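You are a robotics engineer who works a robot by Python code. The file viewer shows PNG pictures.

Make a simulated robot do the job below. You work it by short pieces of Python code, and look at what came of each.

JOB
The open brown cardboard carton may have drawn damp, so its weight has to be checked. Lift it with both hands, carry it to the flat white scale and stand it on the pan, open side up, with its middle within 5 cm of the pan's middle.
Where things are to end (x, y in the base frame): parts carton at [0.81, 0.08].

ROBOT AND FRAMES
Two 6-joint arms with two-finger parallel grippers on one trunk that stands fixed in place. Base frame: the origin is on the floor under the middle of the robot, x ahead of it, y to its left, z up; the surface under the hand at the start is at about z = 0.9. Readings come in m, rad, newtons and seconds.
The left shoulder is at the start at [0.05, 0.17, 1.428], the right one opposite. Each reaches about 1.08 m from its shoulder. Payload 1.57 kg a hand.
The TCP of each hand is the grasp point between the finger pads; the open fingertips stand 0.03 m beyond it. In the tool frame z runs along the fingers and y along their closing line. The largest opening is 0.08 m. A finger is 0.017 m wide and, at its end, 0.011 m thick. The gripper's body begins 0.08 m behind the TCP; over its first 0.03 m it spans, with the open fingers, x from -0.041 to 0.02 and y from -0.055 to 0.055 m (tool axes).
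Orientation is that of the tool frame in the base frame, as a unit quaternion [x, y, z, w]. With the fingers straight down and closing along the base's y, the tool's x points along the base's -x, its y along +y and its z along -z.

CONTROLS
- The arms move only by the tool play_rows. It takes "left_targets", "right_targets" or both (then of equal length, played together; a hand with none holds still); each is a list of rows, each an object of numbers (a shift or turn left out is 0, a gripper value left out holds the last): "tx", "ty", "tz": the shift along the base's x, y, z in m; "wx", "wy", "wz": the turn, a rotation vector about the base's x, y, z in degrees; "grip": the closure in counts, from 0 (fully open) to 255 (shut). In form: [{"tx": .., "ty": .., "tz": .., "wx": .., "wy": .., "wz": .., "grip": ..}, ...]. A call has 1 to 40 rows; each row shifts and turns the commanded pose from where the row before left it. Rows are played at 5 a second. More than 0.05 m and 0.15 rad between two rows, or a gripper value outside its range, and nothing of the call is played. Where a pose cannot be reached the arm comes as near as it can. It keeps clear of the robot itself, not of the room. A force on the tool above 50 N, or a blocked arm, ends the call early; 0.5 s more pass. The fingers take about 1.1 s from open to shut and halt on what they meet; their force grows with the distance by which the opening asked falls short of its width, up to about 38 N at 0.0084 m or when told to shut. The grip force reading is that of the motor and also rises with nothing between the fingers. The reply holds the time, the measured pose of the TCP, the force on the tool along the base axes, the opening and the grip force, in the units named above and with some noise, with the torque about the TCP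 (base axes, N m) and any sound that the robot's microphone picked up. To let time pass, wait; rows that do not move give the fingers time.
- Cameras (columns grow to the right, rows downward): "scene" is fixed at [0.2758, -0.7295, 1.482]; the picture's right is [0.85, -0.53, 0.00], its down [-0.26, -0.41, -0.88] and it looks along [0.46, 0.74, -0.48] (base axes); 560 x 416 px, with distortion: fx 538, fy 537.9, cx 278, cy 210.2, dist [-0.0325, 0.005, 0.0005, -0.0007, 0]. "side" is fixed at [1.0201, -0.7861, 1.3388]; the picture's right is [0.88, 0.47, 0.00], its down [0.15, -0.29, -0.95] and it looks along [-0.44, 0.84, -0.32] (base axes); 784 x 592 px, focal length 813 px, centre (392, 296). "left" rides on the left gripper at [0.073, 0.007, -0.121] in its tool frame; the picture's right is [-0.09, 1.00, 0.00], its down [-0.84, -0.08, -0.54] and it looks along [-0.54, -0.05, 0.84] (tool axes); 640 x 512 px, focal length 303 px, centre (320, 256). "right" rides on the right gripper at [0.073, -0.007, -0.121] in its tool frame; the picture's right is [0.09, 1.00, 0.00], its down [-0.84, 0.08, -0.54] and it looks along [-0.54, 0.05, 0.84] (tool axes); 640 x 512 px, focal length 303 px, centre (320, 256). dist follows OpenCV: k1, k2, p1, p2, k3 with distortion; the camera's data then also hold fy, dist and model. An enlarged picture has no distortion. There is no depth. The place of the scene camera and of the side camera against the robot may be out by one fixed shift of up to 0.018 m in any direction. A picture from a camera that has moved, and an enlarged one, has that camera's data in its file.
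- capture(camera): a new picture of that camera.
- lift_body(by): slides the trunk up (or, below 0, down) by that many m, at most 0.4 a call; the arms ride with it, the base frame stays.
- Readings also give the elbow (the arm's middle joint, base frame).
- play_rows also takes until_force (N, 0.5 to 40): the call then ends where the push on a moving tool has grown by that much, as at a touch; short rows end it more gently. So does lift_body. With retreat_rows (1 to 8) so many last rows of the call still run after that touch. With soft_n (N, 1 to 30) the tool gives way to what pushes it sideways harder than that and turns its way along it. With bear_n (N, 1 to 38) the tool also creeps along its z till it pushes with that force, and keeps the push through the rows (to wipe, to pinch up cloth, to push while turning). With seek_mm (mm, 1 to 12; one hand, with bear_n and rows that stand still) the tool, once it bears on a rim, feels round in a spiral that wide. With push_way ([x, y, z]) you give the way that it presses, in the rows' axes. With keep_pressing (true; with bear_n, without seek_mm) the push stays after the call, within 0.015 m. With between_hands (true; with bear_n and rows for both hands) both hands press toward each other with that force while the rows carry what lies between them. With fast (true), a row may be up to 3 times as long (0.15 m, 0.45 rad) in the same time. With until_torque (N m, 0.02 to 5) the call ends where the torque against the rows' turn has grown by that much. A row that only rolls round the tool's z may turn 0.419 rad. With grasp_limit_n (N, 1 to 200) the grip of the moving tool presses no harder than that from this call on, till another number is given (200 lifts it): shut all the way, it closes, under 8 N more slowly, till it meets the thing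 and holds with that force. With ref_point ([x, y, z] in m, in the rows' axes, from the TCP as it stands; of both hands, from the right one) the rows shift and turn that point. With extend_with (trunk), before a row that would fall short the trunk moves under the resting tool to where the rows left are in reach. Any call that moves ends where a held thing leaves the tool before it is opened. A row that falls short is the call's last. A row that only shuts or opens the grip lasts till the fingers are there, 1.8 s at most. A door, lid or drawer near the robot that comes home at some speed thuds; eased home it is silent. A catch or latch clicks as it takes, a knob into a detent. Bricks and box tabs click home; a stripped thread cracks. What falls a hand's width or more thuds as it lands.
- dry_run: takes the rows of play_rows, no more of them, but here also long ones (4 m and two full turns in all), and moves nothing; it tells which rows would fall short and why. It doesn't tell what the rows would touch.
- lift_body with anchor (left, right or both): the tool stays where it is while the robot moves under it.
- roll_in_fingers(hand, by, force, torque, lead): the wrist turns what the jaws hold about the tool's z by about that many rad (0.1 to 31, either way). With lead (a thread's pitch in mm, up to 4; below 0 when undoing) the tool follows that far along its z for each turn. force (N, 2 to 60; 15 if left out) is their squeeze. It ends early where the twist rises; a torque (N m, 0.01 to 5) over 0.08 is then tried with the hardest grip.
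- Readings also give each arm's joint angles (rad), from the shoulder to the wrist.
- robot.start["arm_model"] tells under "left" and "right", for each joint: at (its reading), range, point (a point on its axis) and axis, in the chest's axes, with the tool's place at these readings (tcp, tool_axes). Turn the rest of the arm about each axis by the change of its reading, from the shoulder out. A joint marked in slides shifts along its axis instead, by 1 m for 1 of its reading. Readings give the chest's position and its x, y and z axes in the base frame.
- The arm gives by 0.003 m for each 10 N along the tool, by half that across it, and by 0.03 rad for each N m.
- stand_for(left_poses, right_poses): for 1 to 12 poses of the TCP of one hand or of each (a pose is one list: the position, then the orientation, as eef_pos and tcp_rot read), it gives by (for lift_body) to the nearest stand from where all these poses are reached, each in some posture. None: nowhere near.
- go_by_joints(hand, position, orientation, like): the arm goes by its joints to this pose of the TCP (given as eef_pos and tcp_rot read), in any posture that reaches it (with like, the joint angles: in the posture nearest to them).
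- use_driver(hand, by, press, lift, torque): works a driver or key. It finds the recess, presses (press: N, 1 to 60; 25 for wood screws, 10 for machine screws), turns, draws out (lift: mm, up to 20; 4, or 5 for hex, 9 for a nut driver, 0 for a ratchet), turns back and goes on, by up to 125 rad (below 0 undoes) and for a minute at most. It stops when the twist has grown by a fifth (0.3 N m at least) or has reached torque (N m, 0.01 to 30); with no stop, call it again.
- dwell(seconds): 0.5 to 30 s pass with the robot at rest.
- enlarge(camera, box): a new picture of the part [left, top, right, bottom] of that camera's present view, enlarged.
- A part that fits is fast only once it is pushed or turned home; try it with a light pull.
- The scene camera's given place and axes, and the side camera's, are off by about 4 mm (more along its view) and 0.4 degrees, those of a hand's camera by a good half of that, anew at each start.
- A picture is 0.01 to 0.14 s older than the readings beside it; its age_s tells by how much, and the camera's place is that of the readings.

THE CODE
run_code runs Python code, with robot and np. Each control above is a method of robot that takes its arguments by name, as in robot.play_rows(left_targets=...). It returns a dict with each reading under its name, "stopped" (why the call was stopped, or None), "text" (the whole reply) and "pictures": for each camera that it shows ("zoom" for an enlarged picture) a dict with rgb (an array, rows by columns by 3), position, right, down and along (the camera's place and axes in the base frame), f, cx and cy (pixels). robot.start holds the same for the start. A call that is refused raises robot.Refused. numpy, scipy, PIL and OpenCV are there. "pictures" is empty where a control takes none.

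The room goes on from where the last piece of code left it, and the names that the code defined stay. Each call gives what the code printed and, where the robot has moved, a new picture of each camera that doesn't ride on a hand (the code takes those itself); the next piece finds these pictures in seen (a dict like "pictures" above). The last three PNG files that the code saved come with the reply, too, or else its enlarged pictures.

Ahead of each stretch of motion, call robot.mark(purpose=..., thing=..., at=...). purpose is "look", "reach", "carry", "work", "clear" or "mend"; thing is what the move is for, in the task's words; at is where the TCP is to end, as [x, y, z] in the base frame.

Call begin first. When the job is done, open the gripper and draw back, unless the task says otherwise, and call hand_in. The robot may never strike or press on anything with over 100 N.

Request:
begin()

```text
The code runs in /workdir/runs/start0.
clock: 0.0
left_eef_pos: [0.793, 0.1694, 1.2062]
left_tcp_rot: [-0.001, 1.0, 0.0, -0.002]
left_ft_force: [-0.6, -0.9, -0.2]
left_moment: [-0.03, -0.02, 0.04]
left_grip_width: 0.0801
left_finger_force: 0.1
left_joint angles: [0.0, 0.0, 0.155, 0.187, 0.0, -1.571, 0.0]
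left_elbow: [0.6929, 0.1688, 1.4289]
right_eef_pos: [0.7274, -0.3786, 1.2069]
right_tcp_rot: [0.0, 1.0, 0.0, -0.001]
right_ft_force: [-0.1, 0.9, -0.5]
right_moment: [0.02, 0.01, 0.05]
right_grip_width: 0.0799
right_finger_force: 0.0
right_joint angles: [0.298, 0.0, 0.14, 0.168, 0.0, -1.571, -0.298]
right_elbow: [0.6286, -0.3475, 1.4264]
trunk travel left (down, up): [-0.933, 0.037]
chest position: [0.0013, -0.0004, 1.4285]
chest axes: [[1.0, 0.0, -0.0008], [0.0, 1.0, 0.0003], [0.0008, -0.0003, 1.0]]
at 0 s; pictures: scene, side
```

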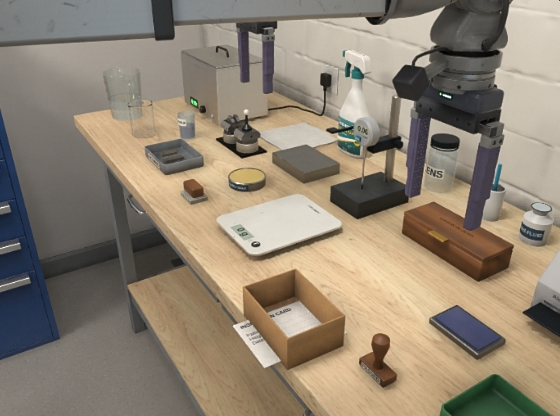

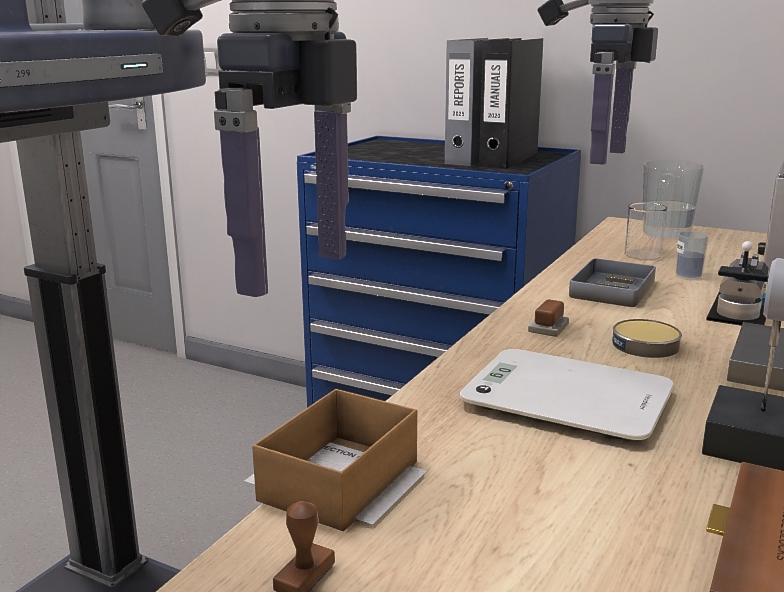

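```python
from PIL import Image
import json
print(robot.start.keys())
print(robot.start['text'])
print(json.dumps(robot.start['arm_model'], default=lambda o: np.array(o).tolist()))
for k,p in robot.start['pictures'].items():
    print(k,{a:b for a,b in p.items() if a!='rgb'})
P={}
for c in ['left','right']:
    r=robot.capture(camera=c)
    P[c]=r['pictures'][c]
    print(c,{a:b for a,b in P[c].items() if a!='rgb'})
    Image.fromarray(P[c]['rgb']).save(f'{c}0.png')
```

```text
dict_keys(['stopped', 'text', 'clock', 'left_eef_pos', 'left_tcp_rot', 'left_ft_force', 'left_moment', 'left_grip_width', 'left_finger_force', 'left_joint angles', 'left_elbow', 'right_eef_pos', 'right_tcp_rot', 'right_ft_force', 'right_moment', 'right_grip_width', 'right_finger_force', 'right_joint angles', 'right_elbow', 'trunk travel left (down, up)', 'chest position', 'chest axes', 'pictures', 'arm_model'])
clock: 0.0
left_eef_pos: [0.793, 0.1694, 1.2062]
left_tcp_rot: [-0.001, 1.0, 0.0, -0.002]
left_ft_force: [-0.6, -0.9, -0.2]
left_moment: [-0.03, -0.02, 0.04]
left_grip_width: 0.0801
left_finger_force: 0.1
left_joint angles: [0.0, 0.0, 0.155, 0.187, 0.0, -1.571, 0.0]
left_elbow: [0.6929, 0.1688, 1.4289]
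right_eef_pos: [0.7274, -0.3786, 1.2069]
right_tcp_rot: [0.0, 1.0, 0.0, -0.001]
right_ft_force: [-0.1, 0.9, -0.5]
right_moment: [0.02, 0.01, 0.05]
right_grip_width: 0.0799
right_finger_force: 0.0
right_joint angles: [0.298, 0.0, 0.14, 0.168, 0.0, -1.571, -0.298]
right_elbow: [0.6286, -0.3475, 1.4264]
trunk travel left (down, up): [-0.933, 0.037]
chest position: [0.0013, -0.0004, 1.4285]
chest axes: [[1.0, 0.0, -0.0008], [0.0, 1.0, 0.0003], [0.0008, -0.0003, 1.0]]
{"left": {"at": [0.0, 0.0, 0.15551, 0.18692, 0.0, -1.57097, 0.0], "range": [[-1.8675, 1.8675], [0.0, 0.0], [0.0, 0.24435], [0.0, 0.24435], [-2.86234, 2.86234], [-2.00713, 2.00713], [-3.00197, 3.00197]], "point": [[0.0489, 0.1704, -0.1093], [0.0488, 0.1704, 0.0007], [0.4844, 0.1704, 0.001], [0.6914, 0.1704, 0.0012], [0.6914, 0.1704, 0.0012], [0.7914, 0.1704, 0.0013], [0.7914, 0.1704, -0.0637]], "axis": [[-0.0008, 0.0003, 1.0], [0.0, 0.0, 0.0], [1.0, 0.0, 0.0008], [1.0, 0.0, 0.0008], [-1.0, 0.0, -0.0008], [0.0, -1.0, 0.0002], [-0.0008, 0.0002, 1.0]], "slides": [false, false, true, true, false, false, false], "tcp": [0.7915, 0.1704, -0.2187], "tool_axes": [[-1.0, 0.0, -0.0008], [0.0, 1.0, -0.0002], [0.0008, -0.0002, -1.0]]}, "right": {"at": [0.29775, 0.0, 0.14032, 0.16668, 0.0, -1.5708, -0.29775], "range": [[-1.8675, 1.8675], [0.0, 0.0], [0.0, 0.24435], [0.0, 0.24435], [-2.86234, 2.86234], [-2.00713, 2.00713], [-3.00197, 3.00197]], "point": [[0.0489, -0.1696, -0.1092], [0.0488, -0.1696, 0.0008], [0.4507, -0.2929, 0.0011], [0.6292, -0.3477, 0.0013], [0.6292, -0.3477, 0.0013], [0.7248, -0.3771, 0.0014], [0.7249, -0.3771, -0.0636]], "axis": [[0.0008, -0.0003, -1.0], [0.0, 0.0, 0.0], [0.956, -0.2934, 0.0009], [0.956, -0.2934, 0.0009], [0.956, -0.2934, 0.0009], [-0.2934, -0.956, 0.0001], [0.0008, -0.0003, -1.0]], "slides":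 [false, false, true, true, false, false, false], "tcp": [0.725, -0.3771, -0.2186], "tool_axes": [[-1.0, 0.0, -0.0008], [0.0, 1.0, -0.0003], [0.0008, -0.0003, -1.0]]}}
scene {'position': array([ 0.2758, -0.7295,  1.482 ]), 'right': array([ 0.8474, -0.5309,  0.    ]), 'down': array([-0.257 , -0.4103, -0.875 ]), 'along': array([ 0.4645,  0.7415, -0.4841]), 'f': 538.0, 'cx': 278.0, 'cy': 210.2, 'fy': 537.9, 'dist': array([-0.0325,  0.005 ,  0.0005, -0.0007,  0.    ]), 'model': 'radial', 'age_s': 0.134}
right {'position': array([ 0.654, -0.385,  1.328]), 'right': array([-9.360e-02,  9.956e-01,  4.000e-04]), 'down': array([0.8377, 0.0786, 0.5405]), 'along': array([ 0.5381,  0.0509, -0.8414]), 'f': 303.3, 'cx': 320.0, 'cy': 256.0, 'age_s': 0.125}
left {'position': array([0.7207, 0.1747, 1.3287]), 'right': array([0.0917, 0.9957, 0.0012]), 'down': array([ 0.8379, -0.0778,  0.5402]), 'along': array([ 0.538 , -0.0487, -0.8415]), 'f': 303.3, 'cx': 320.0, 'cy': 256.0, 'age_s': 0.131}
side {'position': array([ 1.0201, -0.7861,  1.3388]), 'right': array([0.8827, 0.47  , 0.    ]), 'down': array([ 0.1521, -0.2856, -0.9462]), 'along': array([-0.4447,  0.8352, -0.3236]), 'f': 813.3, 'cx': 392.0, 'cy': 296.0, 'age_s': 0.123}
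left {'position': array([0.7207, 0.1747, 1.3287]), 'right': array([0.0917, 0.9957, 0.0012]), 'down': array([ 0.8379, -0.0778,  0.5402]), 'along': array([ 0.538 , -0.0487, -0.8415]), 'f': 303.3, 'cx': 320.0, 'cy': 256.0, 'age_s': 0.131}
right {'position': array([ 0.654, -0.385,  1.328]), 'right': array([-9.360e-02,  9.956e-01,  4.000e-04]), 'down': array([0.8377, 0.0786, 0.5405]), 'along': array([ 0.5381,  0.0509, -0.8414]), 'f': 303.3, 'cx': 320.0, 'cy': 256.0, 'age_s': 0.125}
at 0 s; pictures: left0.png, right0.png
```

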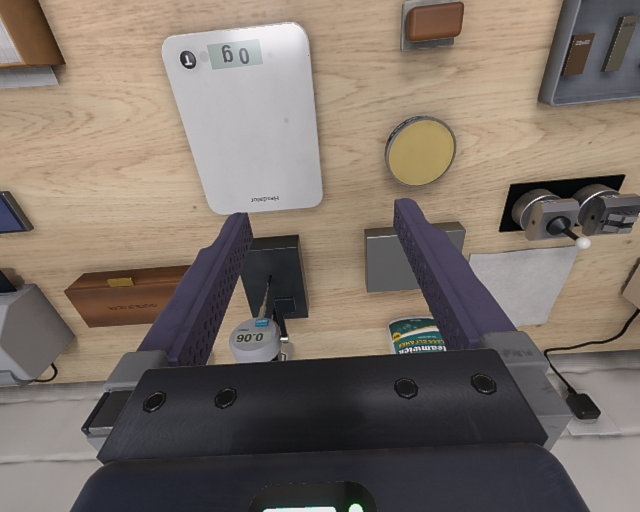

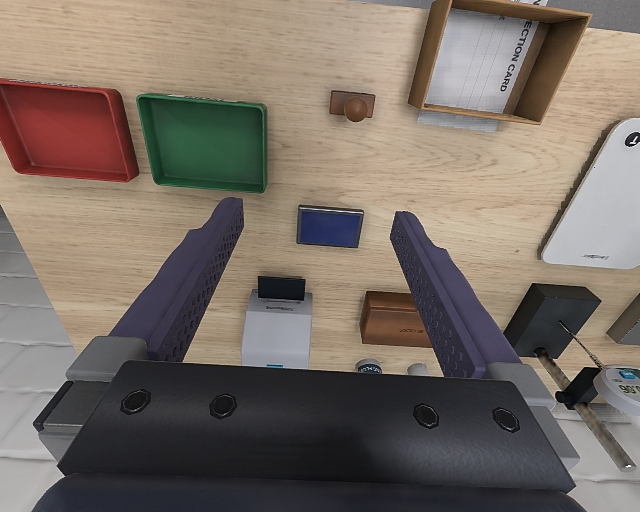

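```python
Z={}
for nm,c,b in [('zs','scene',[220,255,360,380]),('zd','side',[235,375,435,545]),('zr','right',[400,0,600,150])]:
    r=robot.enlarge(camera=c,box=b)
    Z[nm]=r['pictures']['zoom']
    print(nm,Z[nm]['rgb'].shape,{a:b for a,b in Z[nm].items() if a!='rgb'})
    Image.fromarray(Z[nm]['rgb']).save(nm+'.png')
```

```text
zs (414, 560, 3) {'position': array([ 0.2758, -0.7295,  1.482 ]), 'right': array([ 0.8474, -0.5309,  0.    ]), 'down': array([-0.257 , -0.4103, -0.875 ]), 'along': array([ 0.4645,  0.7415, -0.4841]), 'f': 1771.8, 'cx': 240.0, 'cy': -147.7, 'age_s': 0.134}
zd (592, 784, 3) {'position': array([ 1.0201, -0.7861,  1.3388]), 'right': array([0.8827, 0.47  , 0.    ]), 'down': array([ 0.1521, -0.2856, -0.9462]), 'along': array([-0.4447,  0.8352, -0.3236]), 'f': 2832.0, 'cx': 590.5, 'cy': -275.1, 'age_s': 0.123}
zr (512, 640, 3) {'position': array([ 0.654, -0.385,  1.328]), 'right': array([-9.360e-02,  9.956e-01,  4.000e-04]), 'down': array([0.8377, 0.0786, 0.5405]), 'along': array([ 0.5381,  0.0509, -0.8414]), 'f': 970.7, 'cx': -256.0, 'cy': 819.2, 'age_s': 0.125}
at 0 s; pictures: zs.png, zd.png, zr.png
```

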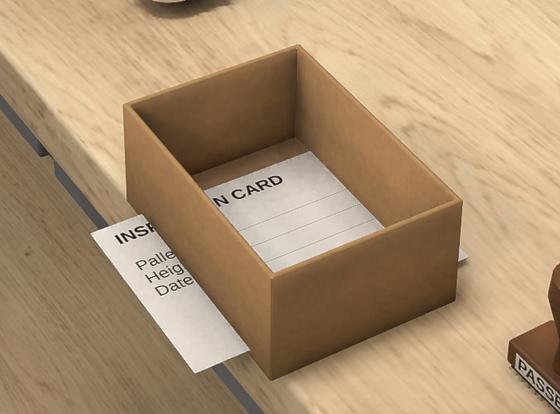

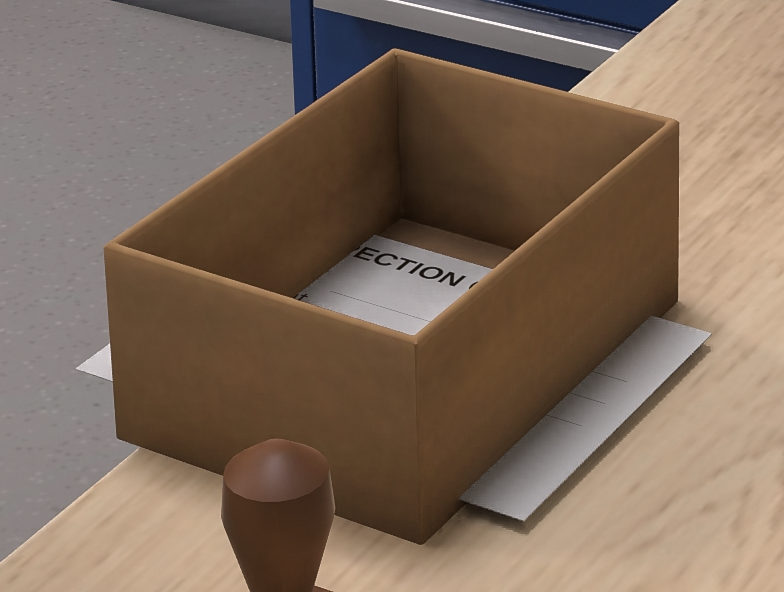

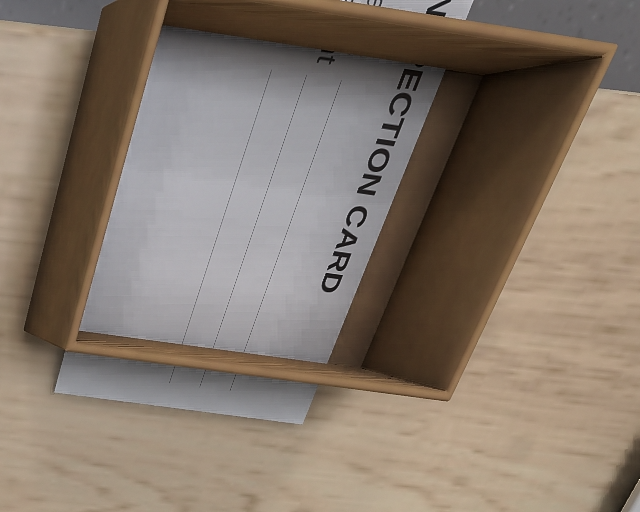

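```python
import cv2
def ray(p,uv):
    u,v=uv
    if 'dist' in p and p.get('dist') is not None:
        K=np.array([[p['f'],0,p['cx']],[0,p.get('fy',p['f']),p['cy']],[0,0,1]])
        x,y=cv2.undistortPoints(np.array([[[u,v]]],float),K,np.array(p['dist']))[0,0]
    else:
        x=(u-p['cx'])/p['f'];y=(v-p['cy'])/p['f']
    d=np.array(p['along'])+x*np.array(p['right'])+y*np.array(p['down'])
    return np.array(p['position']),d/np.linalg.norm(d)
def tri(obs):
    A=np.zeros((3,3));b=np.zeros(3);R=[]
    for p,uv in obs:
        o,d=ray(p,uv);M=np.eye(3)-np.outer(d,d);A+=M;b+=M@o;R.append((o,M))
    X=np.linalg.solve(A,b)
    return X,[round(float(np.linalg.norm(M@(X-o))),4) for o,M in R]
def onz(p,uv,z):
    o,d=ray(p,uv);return o+d*(z-o[2])/d[2]
def proj(p,X):
    d=np.array(X)-p['position'];z=d@p['along']
    return np.array([p['cx']+p['f']*(d@p['right'])/z,p['cy']+p['f']*(d@p['down'])/z])
np.set_printoptions(precision=4,suppress=True)
pts={'A':{'zs':(124,104),'zd':(395,48),'zr':(617,45)},
'B':{'zs':(300,44),'zd':(679,121),'zr':(451,401)},
'C':{'zs':(463,200),'zd':(416,343),'zr':(66,349)},
'D':{'zs':(272,278),'zd':(104,246)},
'Db':{'zs':(271,380),'zd':(117,437)},
'Cb':{'zs':(456,300),'zd':(422,545),'zr':(24,329)}}
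for k,o in pts.items():
    print(k,'fixed',*tri([(Z[c],o[c]) for c in ('zs','zd')]))
    if 'zr' in o: print('   all',*tri([(Z[c],o[c]) for c in o]))
for nm,c,b in [('ss','scene',[205,180,355,270]),('sd','side',[445,330,690,460]),('sl','left',[130,0,360,230])]:
    r=robot.enlarge(camera=c,box=b)
    Z[nm]=r['pictures']['zoom']
    Image.fromarray(Z[nm]['rgb']).save(nm+'.png')
```

```text
A fixed [ 0.5944 -0.1152  0.9622] [0.0006, 0.0006]
   all [ 0.5938 -0.1229  0.9635] [0.004, 0.0053, 0.0075]
B fixed [ 0.6939 -0.1192  0.9627] [0.0006, 0.0006]
   all [ 0.6929 -0.1255  0.9635] [0.0033, 0.0045, 0.0064]
C fixed [ 0.689  -0.2578  0.9619] [0.0004, 0.0004]
   all [ 0.6885 -0.265   0.9644] [0.0044, 0.0046, 0.0067]
D fixed [ 0.5894 -0.2544  0.9615] [0.0002, 0.0002]
Db fixed [ 0.5895 -0.2542  0.9023] [0.0003, 0.0003]
Cb fixed [ 0.6894 -0.2579  0.9025] [0.0005, 0.0005]
   all [ 0.6887 -0.2651  0.9057] [0.0042, 0.0048, 0.0067]
at 0 s; pictures: ss.png, sd.png, sl.png
```

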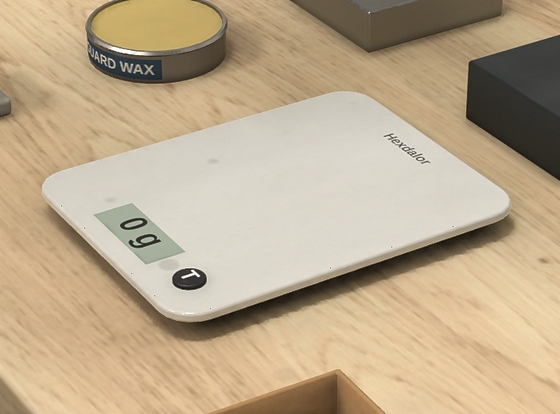

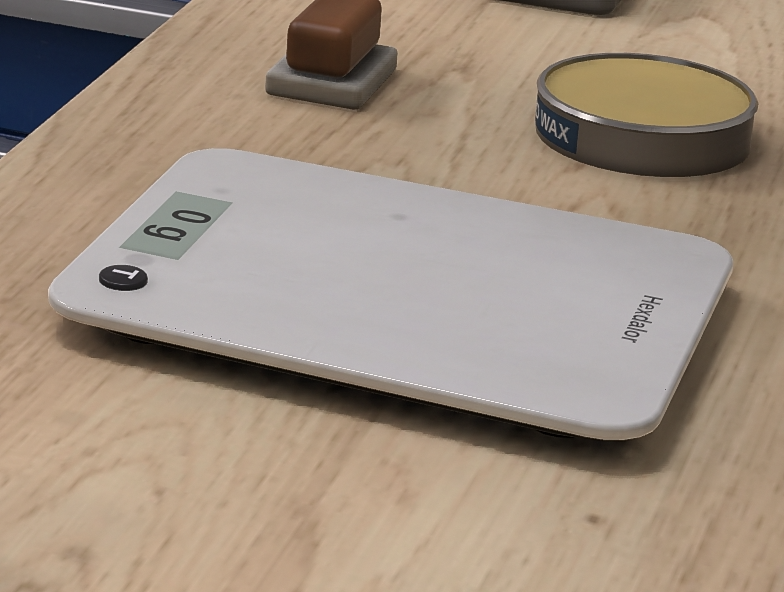

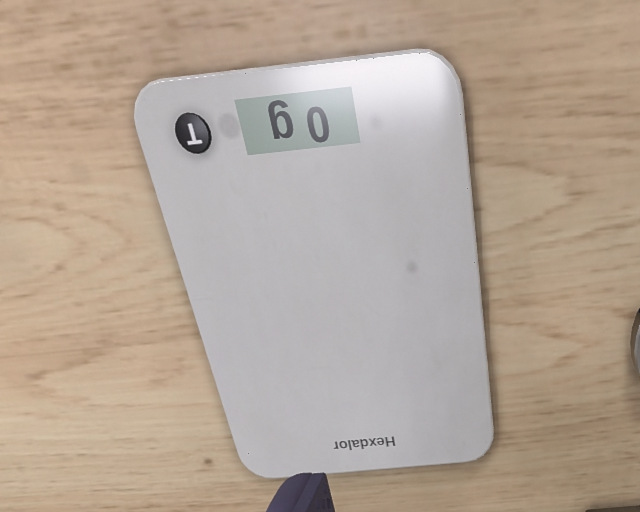

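```python
sp={'spot':{'ss':(213,161),'sd':(399,217),'sl':(412,267)},
'd1':{'ss':(94,213),'sd':(176,192),'sl':(352,87)},
'd2':{'ss':(132,203),'sd':(233,202),'sl':(360,143)},
'd3':{'ss':(185,252),'sd':(180,259),'sl':(247,155)},
'd4':{'ss':(146,265),'sd':(119,247),'sl':(235,99)},
'T':{'ss':(189,277),'sd':(123,274),'sl':(193,133)},
}
for k,o in sp.items():
    X,e=tri([(Z[c],o[c]) for c in ('ss','sd')])
    print(k,X,e,'left cam at that z',onz(Z['sl'],o['sl'],X[2])-X)
for k,o in pts.items():
    if 'zr' in o:
        X,e=tri([(Z[c],o[c]) for c in ('zs','zd')])
        print(k,X,onz(Z['zr'],o['zr'],X[2])-X)
for nm,c,b in [('cl','left',[0,0,120,100]),('sr','right',[520,100,640,280])]:
    r=robot.enlarge(camera=c,box=b)
    Z[nm]=r['pictures']['zoom']
    Image.fromarray(Z[nm]['rgb']).save(nm+'.png')
```

```text
spot [0.7788 0.1375 0.9225] [0.0009, 0.0009] left cam at that z [-0.0011 -0.0094  0.    ]
d1 [0.6933 0.1204 0.9227] [0.0003, 0.0003] left cam at that z [ 0.0011 -0.0092  0.    ]
d2 [0.7169 0.1205 0.9225] [0.001, 0.001] left cam at that z [ 0.0007 -0.0099  0.    ]
d3 [0.7169 0.062  0.9218] [0.0012, 0.0012] left cam at that z [ 0.0006 -0.0103  0.    ]
d4 [0.6927 0.0609 0.9221] [0.001, 0.001] left cam at that z [ 0.0011 -0.0084  0.    ]
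T [0.7044 0.036  0.924 ] [0.0009, 0.0009] left cam at that z [ 0.0013 -0.008   0.    ]
A [ 0.5944 -0.1152  0.9622] [-0.002  -0.0157  0.    ]
B [ 0.6939 -0.1192  0.9627] [-0.0028 -0.0133  0.    ]
C [ 0.689  -0.2578  0.9619] [-0.0014 -0.0133  0.    ]
Cb [ 0.6894 -0.2579  0.9025] [-0.0018 -0.0132  0.    ]
at 0 s; pictures: cl.png, sr.png
```

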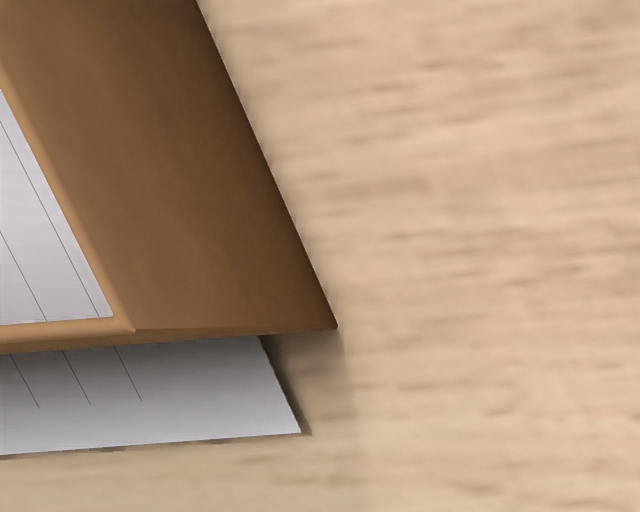

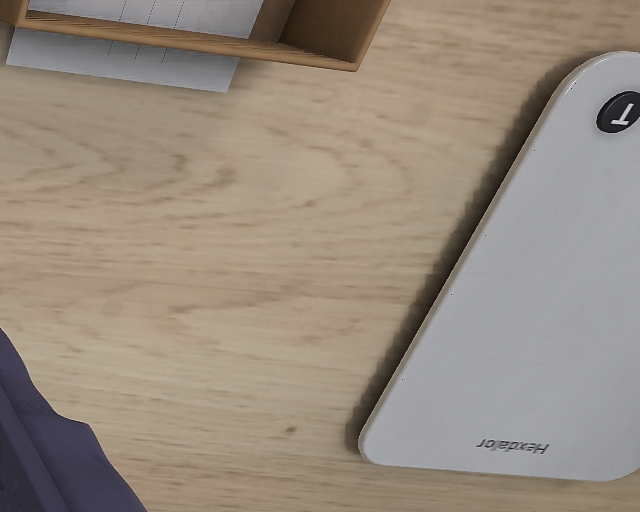

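```python
print('B',tri([(Z['cl'],(134,331)),(Z['zr'],(451,401))]))
print('T',tri([(Z['sl'],(193,133)),(Z['sr'],(621,112))]))
print('card',tri([(Z['cl'],(301,433)),(Z['zr'],(303,424))]))
print('wood',tri([(Z['sl'],(207,461)),(Z['sr'],(290,429))]))
from scipy.optimize import least_squares
allp=dict(sp); allp.update({k:dict(v) for k,v in pts.items()})
allp['B']['cl']=(134,331); allp['T']['sr']=(621,112)
allp['Bb']={'zd':(678,302),'cl':(338,329)}
allp['card1']={'cl':(301,433),'zr':(303,424),'zd':(711,334)}
allp['card2']={'zr':(54,393),'zd':(524,521),'zs':(468,257)}
allp['card3']={'zd':(76,369),'zs':(194,373)}
allp['wood']={'sl':(207,461),'sr':(290,429),'sd':(594,519)}
names=list(allp)
fixed={'zs','zd','ss','sd'}
def res(x):
    s=x[:3];out=[]
    for i,n in enumerate(names):
        X=x[3+3*i:6+3*i]
        for c,uv in allp[n].items():
            o,d=ray(Z[c],uv)
            if c in fixed:o=o+s
            out+=list(np.cross(X-o,d))
    return np.array(out)
x0=np.concatenate([np.zeros(3)]+[tri([(Z[c],uv) for c,uv in allp[n].items()])[0] for n in names])
s=least_squares(res,x0)
shift=s.x[:3];print('shift',shift,'rms',np.sqrt(np.mean(s.fun**2)))
X={n:s.x[3+3*i:6+3*i] for i,n in enumerate(names)}
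for n in names:print(n,X[n])
zp=X['spot'][2]
for uv in [(300,64),(370,470),(190,290),(479,270)]: print(onz(Z['sl'],uv,zp))
def sh(p):
    q=dict(p);q['position']=np.array(p['position'])+shift;return q
S=robot.start['pictures']
print('stamp top',tri([(sh(S['scene']),(381,336)),(sh(S['side']),(302,505)),(S['right'],(356,110))]))
print('gauge', tri([(sh(S['scene']),(366,131)),(S['left'],(254,338))]))
print('gauge base', onz(sh(S['scene']),(331,203),.902),onz(sh(S['scene']),(358,220),.902))
# finger tips check
for h in ['left','right']:
    p=np.array(robot.start[h+'_eef_pos'])
    for sgn in (-1,1):
        print(h,proj(sh(S['side']),p+[0,sgn*0.0455,-0.03]),proj(sh(S['scene']),p+[0,sgn*0.0455,-0.03]))
```

```text
B (array([ 0.6937, -0.1284,  0.9564]), [0.002, 0.002])
T (array([0.7031, 0.0258, 0.9171]), [0.0024, 0.0024])
card (array([ 0.7135, -0.1466,  0.9006]), [0.0018, 0.0018])
wood (array([ 0.8889, -0.0331,  0.8982]), [0.0008, 0.0008])
shift [-0.0004 -0.0108 -0.0066] rms 0.0006151853972998387
spot [0.7785 0.1272 0.9157]
d1 [0.6933 0.11   0.9159]
d2 [0.7169 0.1096 0.916 ]
d3 [0.7168 0.0502 0.9157]
d4 [0.6927 0.0505 0.9153]
T [0.7035 0.0257 0.9172]
A [ 0.593  -0.1264  0.9559]
B [ 0.6936 -0.129   0.9558]
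C [ 0.6885 -0.2689  0.9554]
D [ 0.589  -0.2652  0.9549]
Db [ 0.5891 -0.265   0.8957]
Cb [ 0.6887 -0.269   0.896 ]
Bb [ 0.6949 -0.1297  0.8968]
card1 [ 0.7133 -0.1467  0.9005]
card2 [ 0.7096 -0.2518  0.8994]
card3 [ 0.5609 -0.2463  0.8988]
wood [ 0.8897 -0.0329  0.8976]
[0.6826 0.0865 0.9157]
[0.8991 0.0807 0.9157]
[ 0.779  -0.0014  0.9157]
[0.7836 0.1648 0.9157]
stamp top (array([ 0.6946, -0.3403,  0.9668]), [0.0012, 0.0011, 0.0016])
gauge (array([0.9984, 0.068 , 1.0725]), [0.0025, 0.0025])
gauge base [0.9448 0.1029 0.902 ] [0.9473 0.0108 0.902 ]
left [597.615  163.5843] [267.4186  91.8078]
left [616.8427 152.4704] [244.3034  80.7441]
right [255.0384 289.423 ] [474.5555 224.1691]
right [334.6612 253.0642] [414.7532 192.131 ]
at 0 s; pictures: none, as the robot has not moved
```

```python
from scipy.spatial.transform import Rotation as Ro
ctr=(X['A']+X['B']+X['C']+X['D'])/4
ax=((X['A']+X['B'])-(X['C']+X['D']))/2
yaw=np.degrees(np.arctan2(-ax[0],ax[1]));print(ctr,ax,yaw)
u=np.array([ax[0],ax[1],0]);u/=np.linalg.norm(u)
gz=0.947
GL=ctr+u*0.068;GR=ctr-u*0.068;GL[2]=GR[2]=gz
q=(Ro.from_euler('z',yaw,degrees=True)*Ro.from_quat([0,1,0,0])).as_quat()
print(GL,GR,q)
r=robot.stand_for(left_poses=[list(GL)+list(q)],right_poses=[list(GR)+list(q)]);print(r['text'])
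L0=np.array(robot.start['left_eef_pos']);R0=np.array(robot.start['right_eef_pos'])
def row(d,w=(0,0,0),g=None):
    r=dict(tx=float(d[0]),ty=float(d[1]),tz=float(d[2]),wx=float(w[0]),wy=float(w[1]),wz=float(w[2]))
    if g is not None:r['grip']=float(g)
    return r
dL=GL-L0;dR=GR-R0
r=robot.dry_run(left_targets=[row([dL[0]/8,dL[1]/8,0],(0,0,yaw/8))]*8+[row([0,0,-0.02])]*13,right_targets=[row([dR[0]/8,dR[1]/8,0],(0,0,yaw/8))]*8+[row([0,0,-0.02])]*13);print(r['text'])
c=np.array([0.81,0.08,0])-[ctr[0],ctr[1],0]
r=robot.dry_run(left_targets=[row([dL[0]/8,dL[1]/8,0],(0,0,yaw/8))]*8+[row(c/10)]*10,right_targets=[row([dR[0]/8,dR[1]/8,0],(0,0,yaw/8))]*8+[row(c/10)]*10);print(r['text'])
```

```text
[ 0.641  -0.1974  0.9555] [0.0046 0.1393 0.0007] -1.8969957380474474
[ 0.6433 -0.1294  0.947 ] [ 0.6388 -0.2653  0.947 ] [0.0166 0.9999 0.     0.    ]
by: None
left hand would fall short: row 9, 10, 11, 12, 13, 14, 15, 16, 17, 18, 19, 20, 21 (row 9: the arm can't take that pose from this posture; short by 0.021 m and 0.0 rad; no clear posture reaches the last pose from here; with extend_with the robot looks for a place from which the rows are in reach)
right hand would fall short: row 9, 10, 11, 12, 13, 14, 15, 16, 17, 18, 19, 20, 21 (row 9: the arm can't take that pose from this posture; short by 0.02 m and 0.0 rad; no clear posture reaches the last pose from here; with extend_with the robot looks for a place from which the rows are in reach)
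every row is in reach
at 0 s; pictures: scene, side
```

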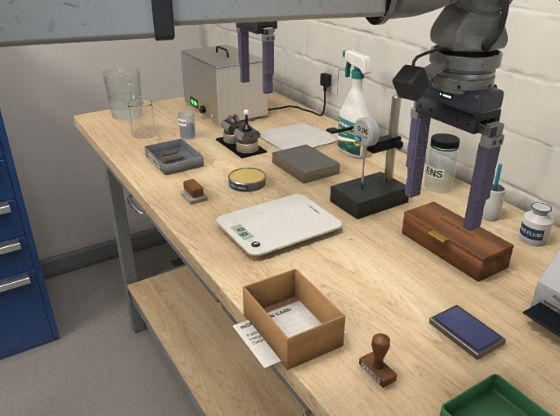

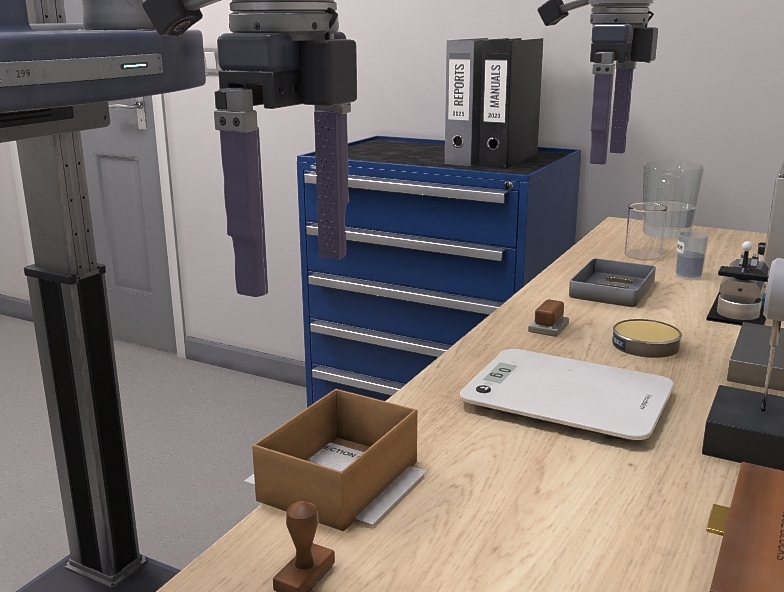

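```python
for half in [0.068,0.064,0.06,0.055,0.05,0.03]:
    gl=ctr+u*half;gr=ctr-u*half
    dL=gl-L0;dR=gr-R0
    r=robot.dry_run(left_targets=[row([dL[0]/8,dL[1]/8,0],(0,0,yaw/8),128)]*8+[row(c/10)]*10,right_targets=[row([dR[0]/8,dR[1]/8,0],(0,0,yaw/8),128)]*8+[row(c/10)]*10);print(half,r['text'])
for z in [1.2065,1.1065,1.0065,0.9565,0.9465]:
    print(z,robot.stand_for(left_poses=[list(GL[:2])+[z]+list(q)],right_poses=[list(GR[:2])+[z]+list(q)])['text'],robot.stand_for(left_poses=[list(GL[:2])+[z]+list(q)])['text'],robot.stand_for(right_poses=[list(GR[:2])+[z]+list(q)])['text'])
for nm,cam,b in [('g1','side',[130,0,400,310]),('g2','scene',[360,0,560,240])]:
    r=robot.enlarge(camera=cam,box=b)
    Z[nm]=r['pictures']['zoom']
    Image.fromarray(Z[nm]['rgb']).save(nm+'.png')
```

```text
0.068 every row is in reach
0.064 every row is in reach
0.06 every row is in reach
0.055 every row is in reach
0.05 every row is in reach
0.03 left hand would fall short: row 8 (row 8: the arm would meet the other arm; short by 0.014 m and 0.0 rad; another posture of the arm reaches the last pose; with extend_with the robot looks for a place from which the rows are in reach)
1.2065 by: None by: None by: None
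1.1065 by: None by: None by: None
1.0065 by: None by: None by: None
0.9565 by: None by: None by: None
0.9465 by: None by: None by: None
at 0 s; pictures: scene, side, g1.png, g2.png
```

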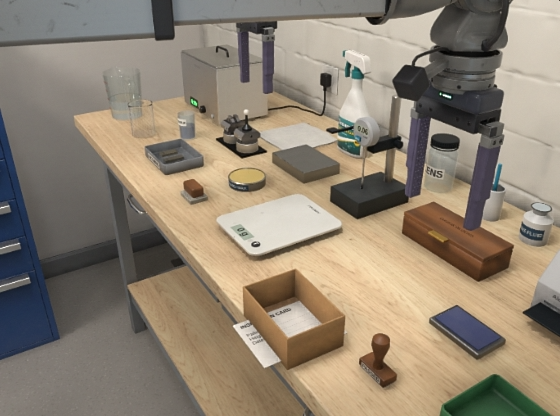

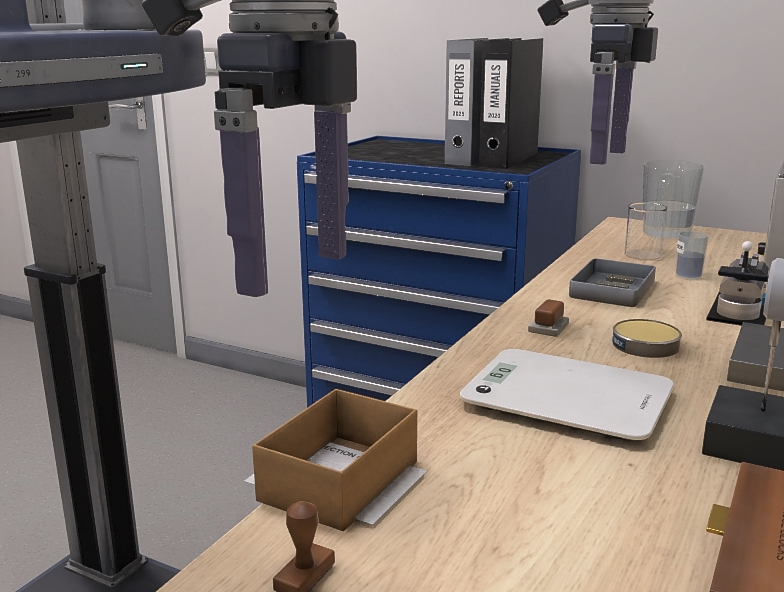

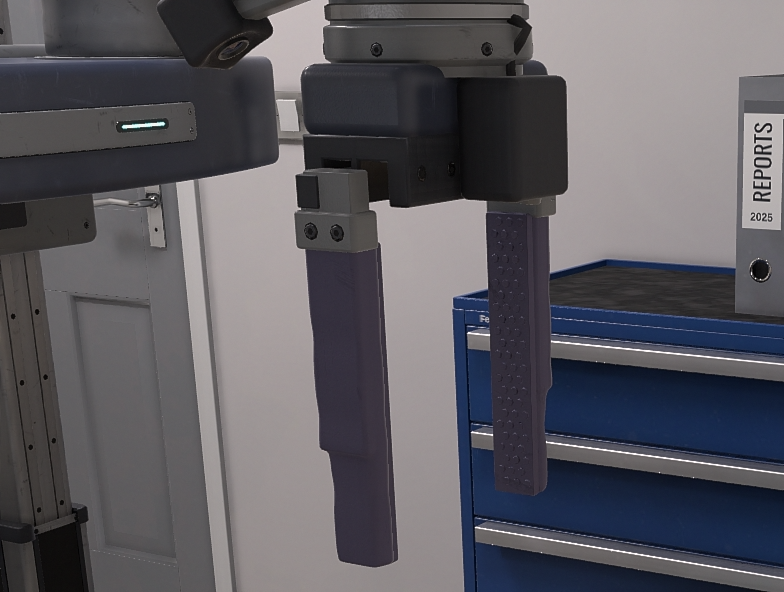

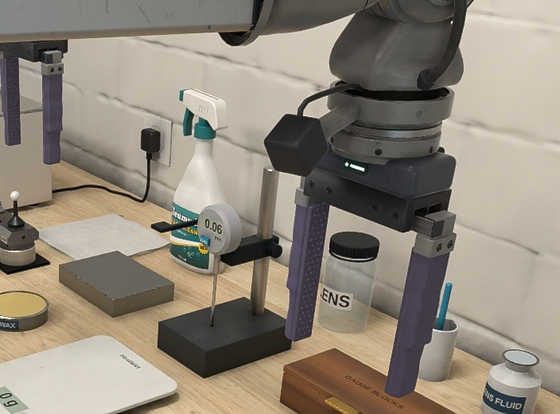

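```python
def prof(n):
    t=np.linspace(0,1,n+1);s=3*t**2-2*t**3;return np.diff(s),s[1:]
dL=GL-L0;dR=GR-R0;dL[2]=dR[2]=0
w,s_=prof(12)
LT=[row(dL*a,(0,0,yaw*a),120*b) for a,b in zip(w,s_)]
RT=[row(dR*a,(0,0,yaw*a),120*b) for a,b in zip(w,s_)]
d=robot.dry_run(left_targets=LT,right_targets=RT);print(d['text'])
if 'every row' in d['text']:
    robot.mark(purpose='reach',thing='open brown cardboard carton',at=[float(v) for v in GR])
    r=robot.play_rows(left_targets=LT,right_targets=RT);print(r['text']);last=r
    for cam in ['left','right']:
        P[cam]=robot.capture(camera=cam)['pictures'][cam]
        Image.fromarray(P[cam]['rgb']).save(f'{cam}1.png')
```

```text
every row is in reach
clock: 3.6
left_eef_pos: [0.6439, -0.1296, 1.2061]
left_tcp_rot: [0.016, 1.0, 0.002, 0.001]
left_ft_force: [-0.1, 0.4, -0.5]
left_moment: [0.01, -0.01, -0.02]
left_grip_width: 0.0422
left_finger_force: 0.1
left_joint angles: [-0.468, 0.0, 0.119, 0.147, -0.003, -1.573, 0.435]
left_elbow: [0.554, -0.0839, 1.4292]
right_eef_pos: [0.6366, -0.2647, 1.2083]
right_tcp_rot: [0.017, 1.0, -0.002, -0.002]
right_ft_force: [0.0, 0.1, 0.5]
right_moment: [0.04, -0.01, 0.01]
right_grip_width: 0.0418
right_finger_force: 0.2
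right_joint angles: [0.157, 0.0, 0.084, 0.11, -0.003, -1.573, -0.124]
right_elbow: [0.5373, -0.2468, 1.4256]
left joints allow a turn about the tool's z of: [3.316, -2.443]
right joints allow a turn about the tool's z of: [2.967, -2.793]
trunk travel left (down, up): [-0.933, 0.037]
chest position: [0.0008, -0.0008, 1.4285]
chest axes: [[1.0, 0.0, -0.0005], [0.0, 1.0, 0.0005], [0.0005, -0.0005, 1.0]]
at 4 s; pictures: scene, side, left1.png, right1.png
```

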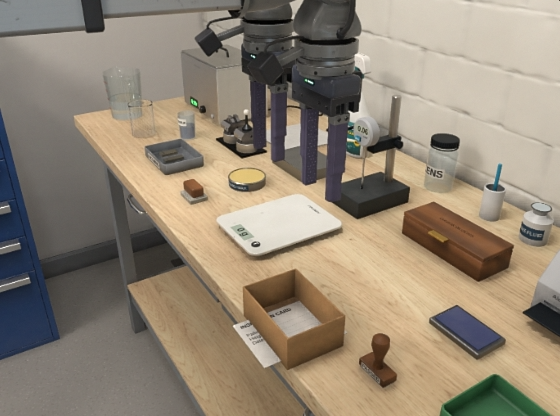

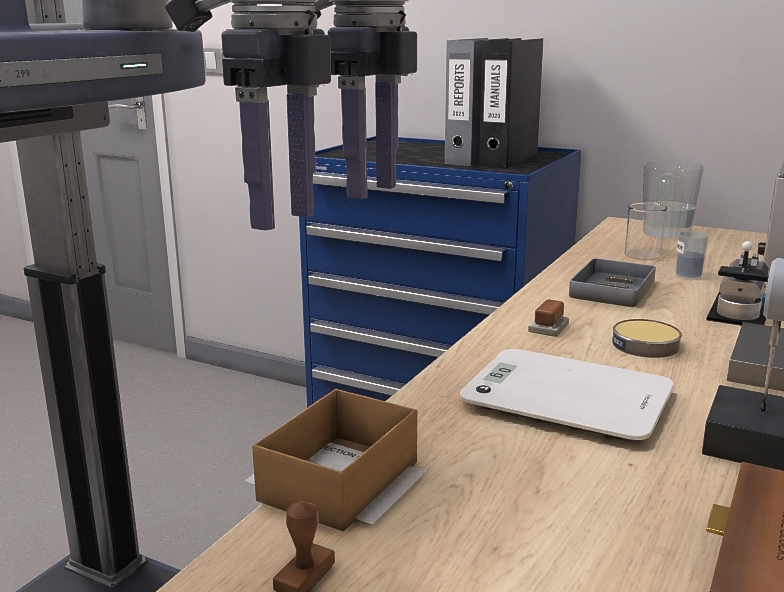

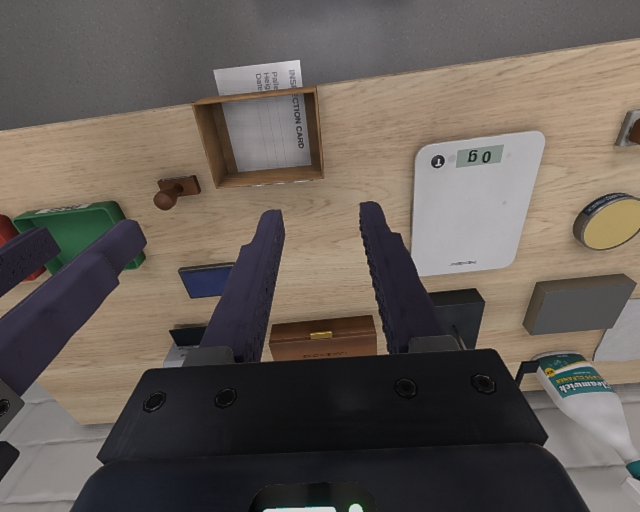

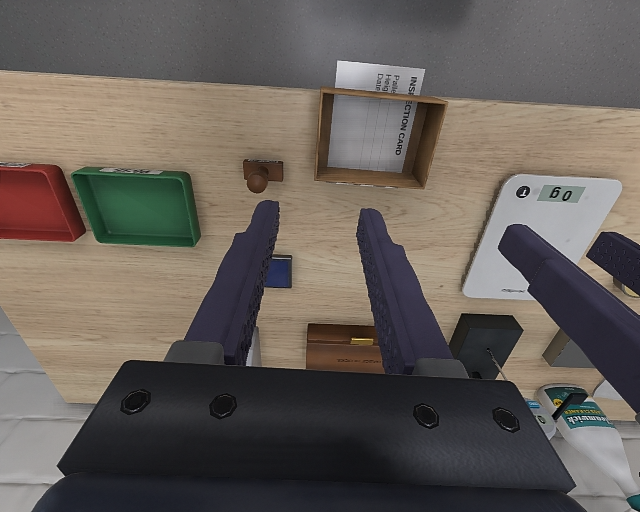

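```python
from PIL import ImageDraw
for nm,cam,b in [('l2','left',[175,60,345,196]),('r2','right',[295,60,465,196])]:
    Z[nm]=robot.enlarge(camera=cam,box=b)['pictures']['zoom']
    im=Image.fromarray(Z[nm]['rgb']);dr=ImageDraw.Draw(im)
    for k in 'ABCD':
        a=proj(Z[nm],X[k]);dr.ellipse([a[0]-2,a[1]-2,a[0]+2,a[1]+2],fill='red')
    for h in ('left','right'):
        p=np.array(last[h+'_eef_pos']);p[2]=ctr[2]
        a=proj(Z[nm],p);dr.ellipse([a[0]-2,a[1]-2,a[0]+2,a[1]+2],fill='cyan')
    im.save(nm+'.png')
```

```text
at 4 s; pictures: l2.png, r2.png
```

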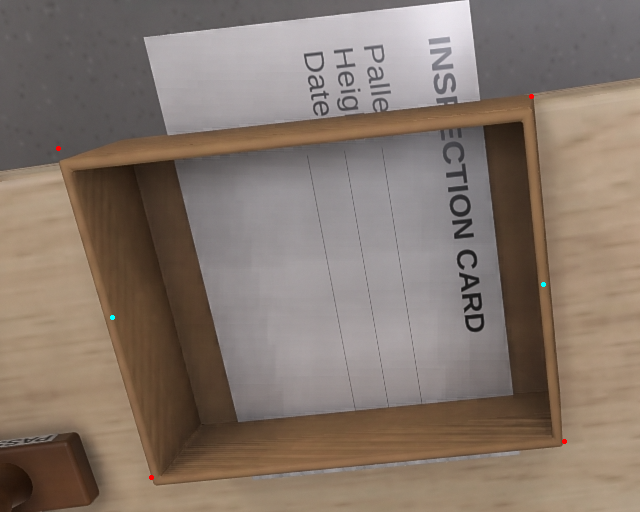

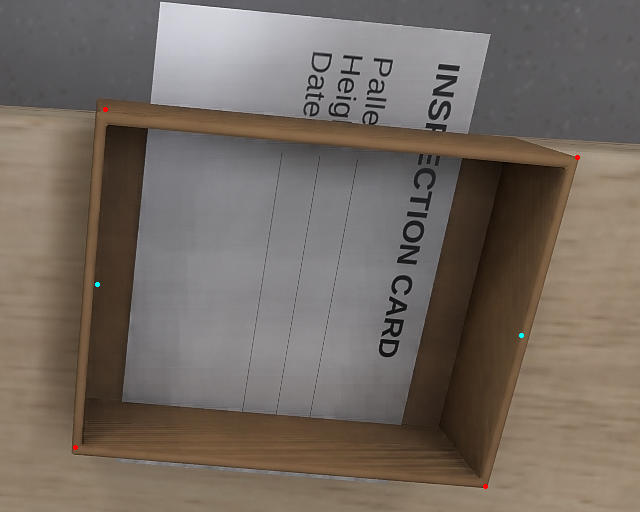

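```python
c2={'A':((533,114),(577,159)),'B':((562,446),(487,487)),'C':((155,485),(73,453)),'D':((60,162),(95,117))}
for k,(a,b) in c2.items():print(k,tri([(Z['l2'],a),(Z['r2'],b)]))
robot.mark(purpose='reach',thing='open brown cardboard carton',at=[float(GR[0]),float(GR[1]),0.949])
r=robot.lift_body(by=-0.258);print(r['text']);last=r
for cam in ['left','right']:
    P[cam]=robot.capture(camera=cam)['pictures'][cam]
    Image.fromarray(P[cam]['rgb']).save(f'{cam}2.png')
```

```text
A (array([ 0.5955, -0.1266,  0.9562]), [0.002, 0.002])
B (array([ 0.6932, -0.1298,  0.9597]), [0.0006, 0.0006])
C (array([ 0.6918, -0.2696,  0.9525]), [0.0003, 0.0003])
D (array([ 0.5921, -0.268 ,  0.949 ]), [0.0006, 0.0006])
clock: 6.9
left_eef_pos: [0.6444, -0.1295, 0.9495]
left_tcp_rot: [0.016, 1.0, 0.002, 0.0]
left_ft_force: [-0.1, 0.4, 0.6]
left_moment: [-0.02, 0.01, -0.01]
left_grip_width: 0.0422
left_finger_force: 0.1
left_joint angles: [-0.468, 0.0, 0.119, 0.147, -0.003, -1.573, 0.435]
left_elbow: [0.5577, -0.0839, 1.1674]
right_eef_pos: [0.6376, -0.2652, 0.9488]
right_tcp_rot: [0.017, 1.0, -0.002, -0.002]
right_ft_force: [-0.5, 0.5, -0.3]
right_moment: [-0.01, 0.0, 0.03]
right_grip_width: 0.0418
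right_finger_force: 0.1
right_joint angles: [0.157, 0.0, 0.086, 0.11, -0.003, -1.573, -0.124]
right_elbow: [0.5361, -0.2508, 1.1695]
trunk travel left (down, up): [-0.675, 0.295]
chest position: [-0.0006, 0.0009, 1.1691]
chest axes: [[1.0, 0.0, -0.0005], [0.0, 1.0, 0.0006], [0.0005, -0.0006, 1.0]]
at 7 s; pictures: scene, side, left2.png, right2.png
```

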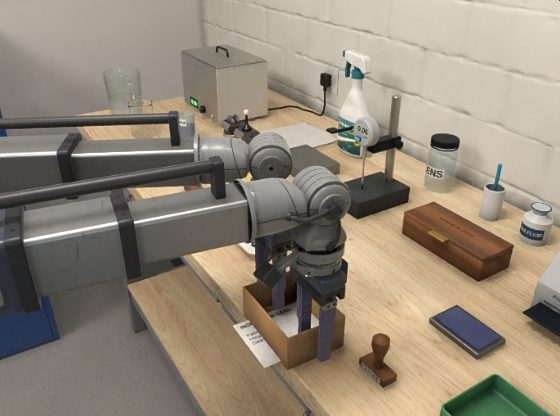

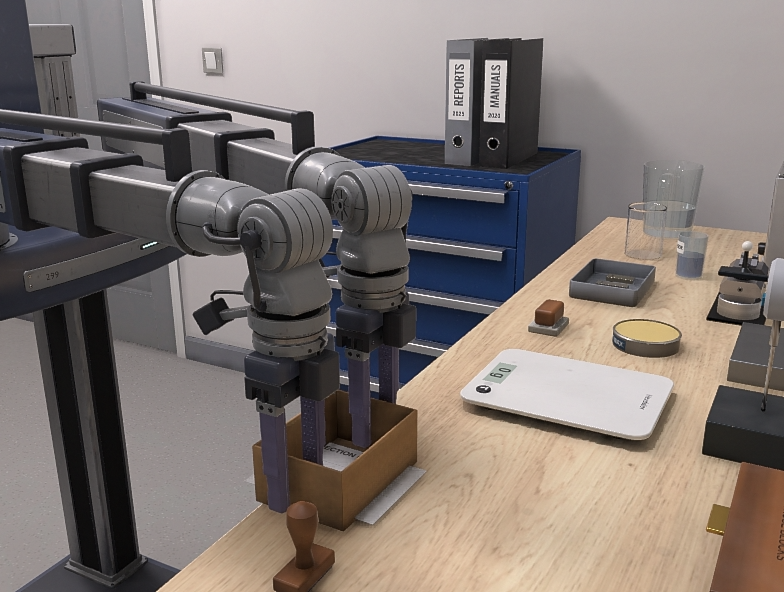

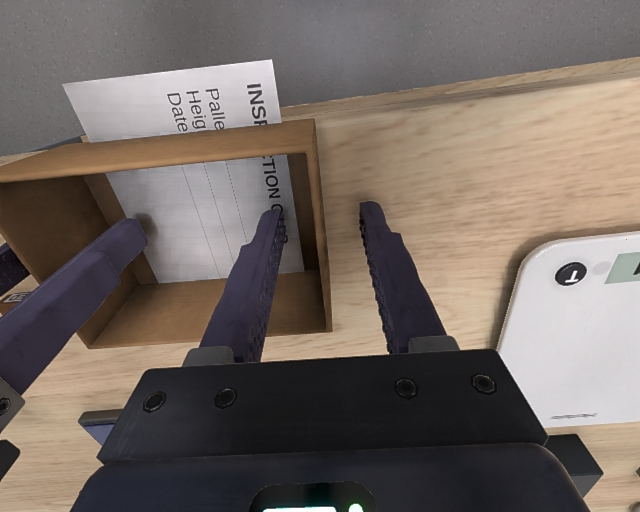

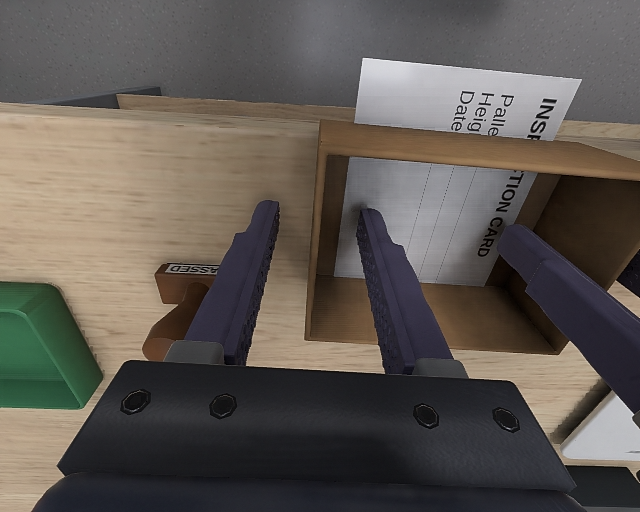

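```python
robot.mark(purpose='reach',thing='open brown cardboard carton',at=[float(v) for v in last['right_eef_pos']])
r=robot.play_rows(left_targets=[{'grip':255}],right_targets=[{'grip':255}],grasp_limit_n=20);print(r['text']);last=r
for cam in ['left','right']:
    P[cam]=robot.capture(camera=cam)['pictures'][cam]
    Image.fromarray(P[cam]['rgb']).save(f'{cam}3.png')
```

```text
clock: 9.7
left_eef_pos: [0.6441, -0.1285, 0.9489]
left_tcp_rot: [0.016, 1.0, 0.001, 0.0]
left_ft_force: [-1.2, 2.6, 0.9]
left_mean force: [0.06, 0.81, 0.29]
left_moment: [0.0, 0.0, -0.03]
left_grip_width: 0.002
left_finger_force: 20.0
left_joint angles: [-0.464, 0.0, 0.117, 0.147, 0.0, -1.573, 0.431]
left_elbow: [0.5522, -0.083, 1.1725]
right_eef_pos: [0.6375, -0.2649, 0.9489]
right_tcp_rot: [0.017, 1.0, 0.0, 0.0]
right_ft_force: [0.0, -2.6, -0.3]
right_mean force: [-0.09, -0.91, 0.0]
right_moment: [-0.06, -0.03, -0.01]
right_grip_width: 0.0025
right_finger_force: 20.1
right_joint angles: [0.159, 0.0, 0.086, 0.11, 0.0, -1.573, -0.124]
right_elbow: [0.5379, -0.2477, 1.1733]
left joints allow a turn about the tool's z of: [3.316, -2.443]
right joints allow a turn about the tool's z of: [3.142, -2.793]
trunk travel left (down, up): [-0.675, 0.295]
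chest position: [-0.0006, 0.001, 1.1696]
chest axes: [[1.0, 0.0, -0.0005], [0.0, 1.0, 0.0006], [0.0005, -0.0006, 1.0]]
at 10 s; pictures: scene, side, left3.png, right3.png
```

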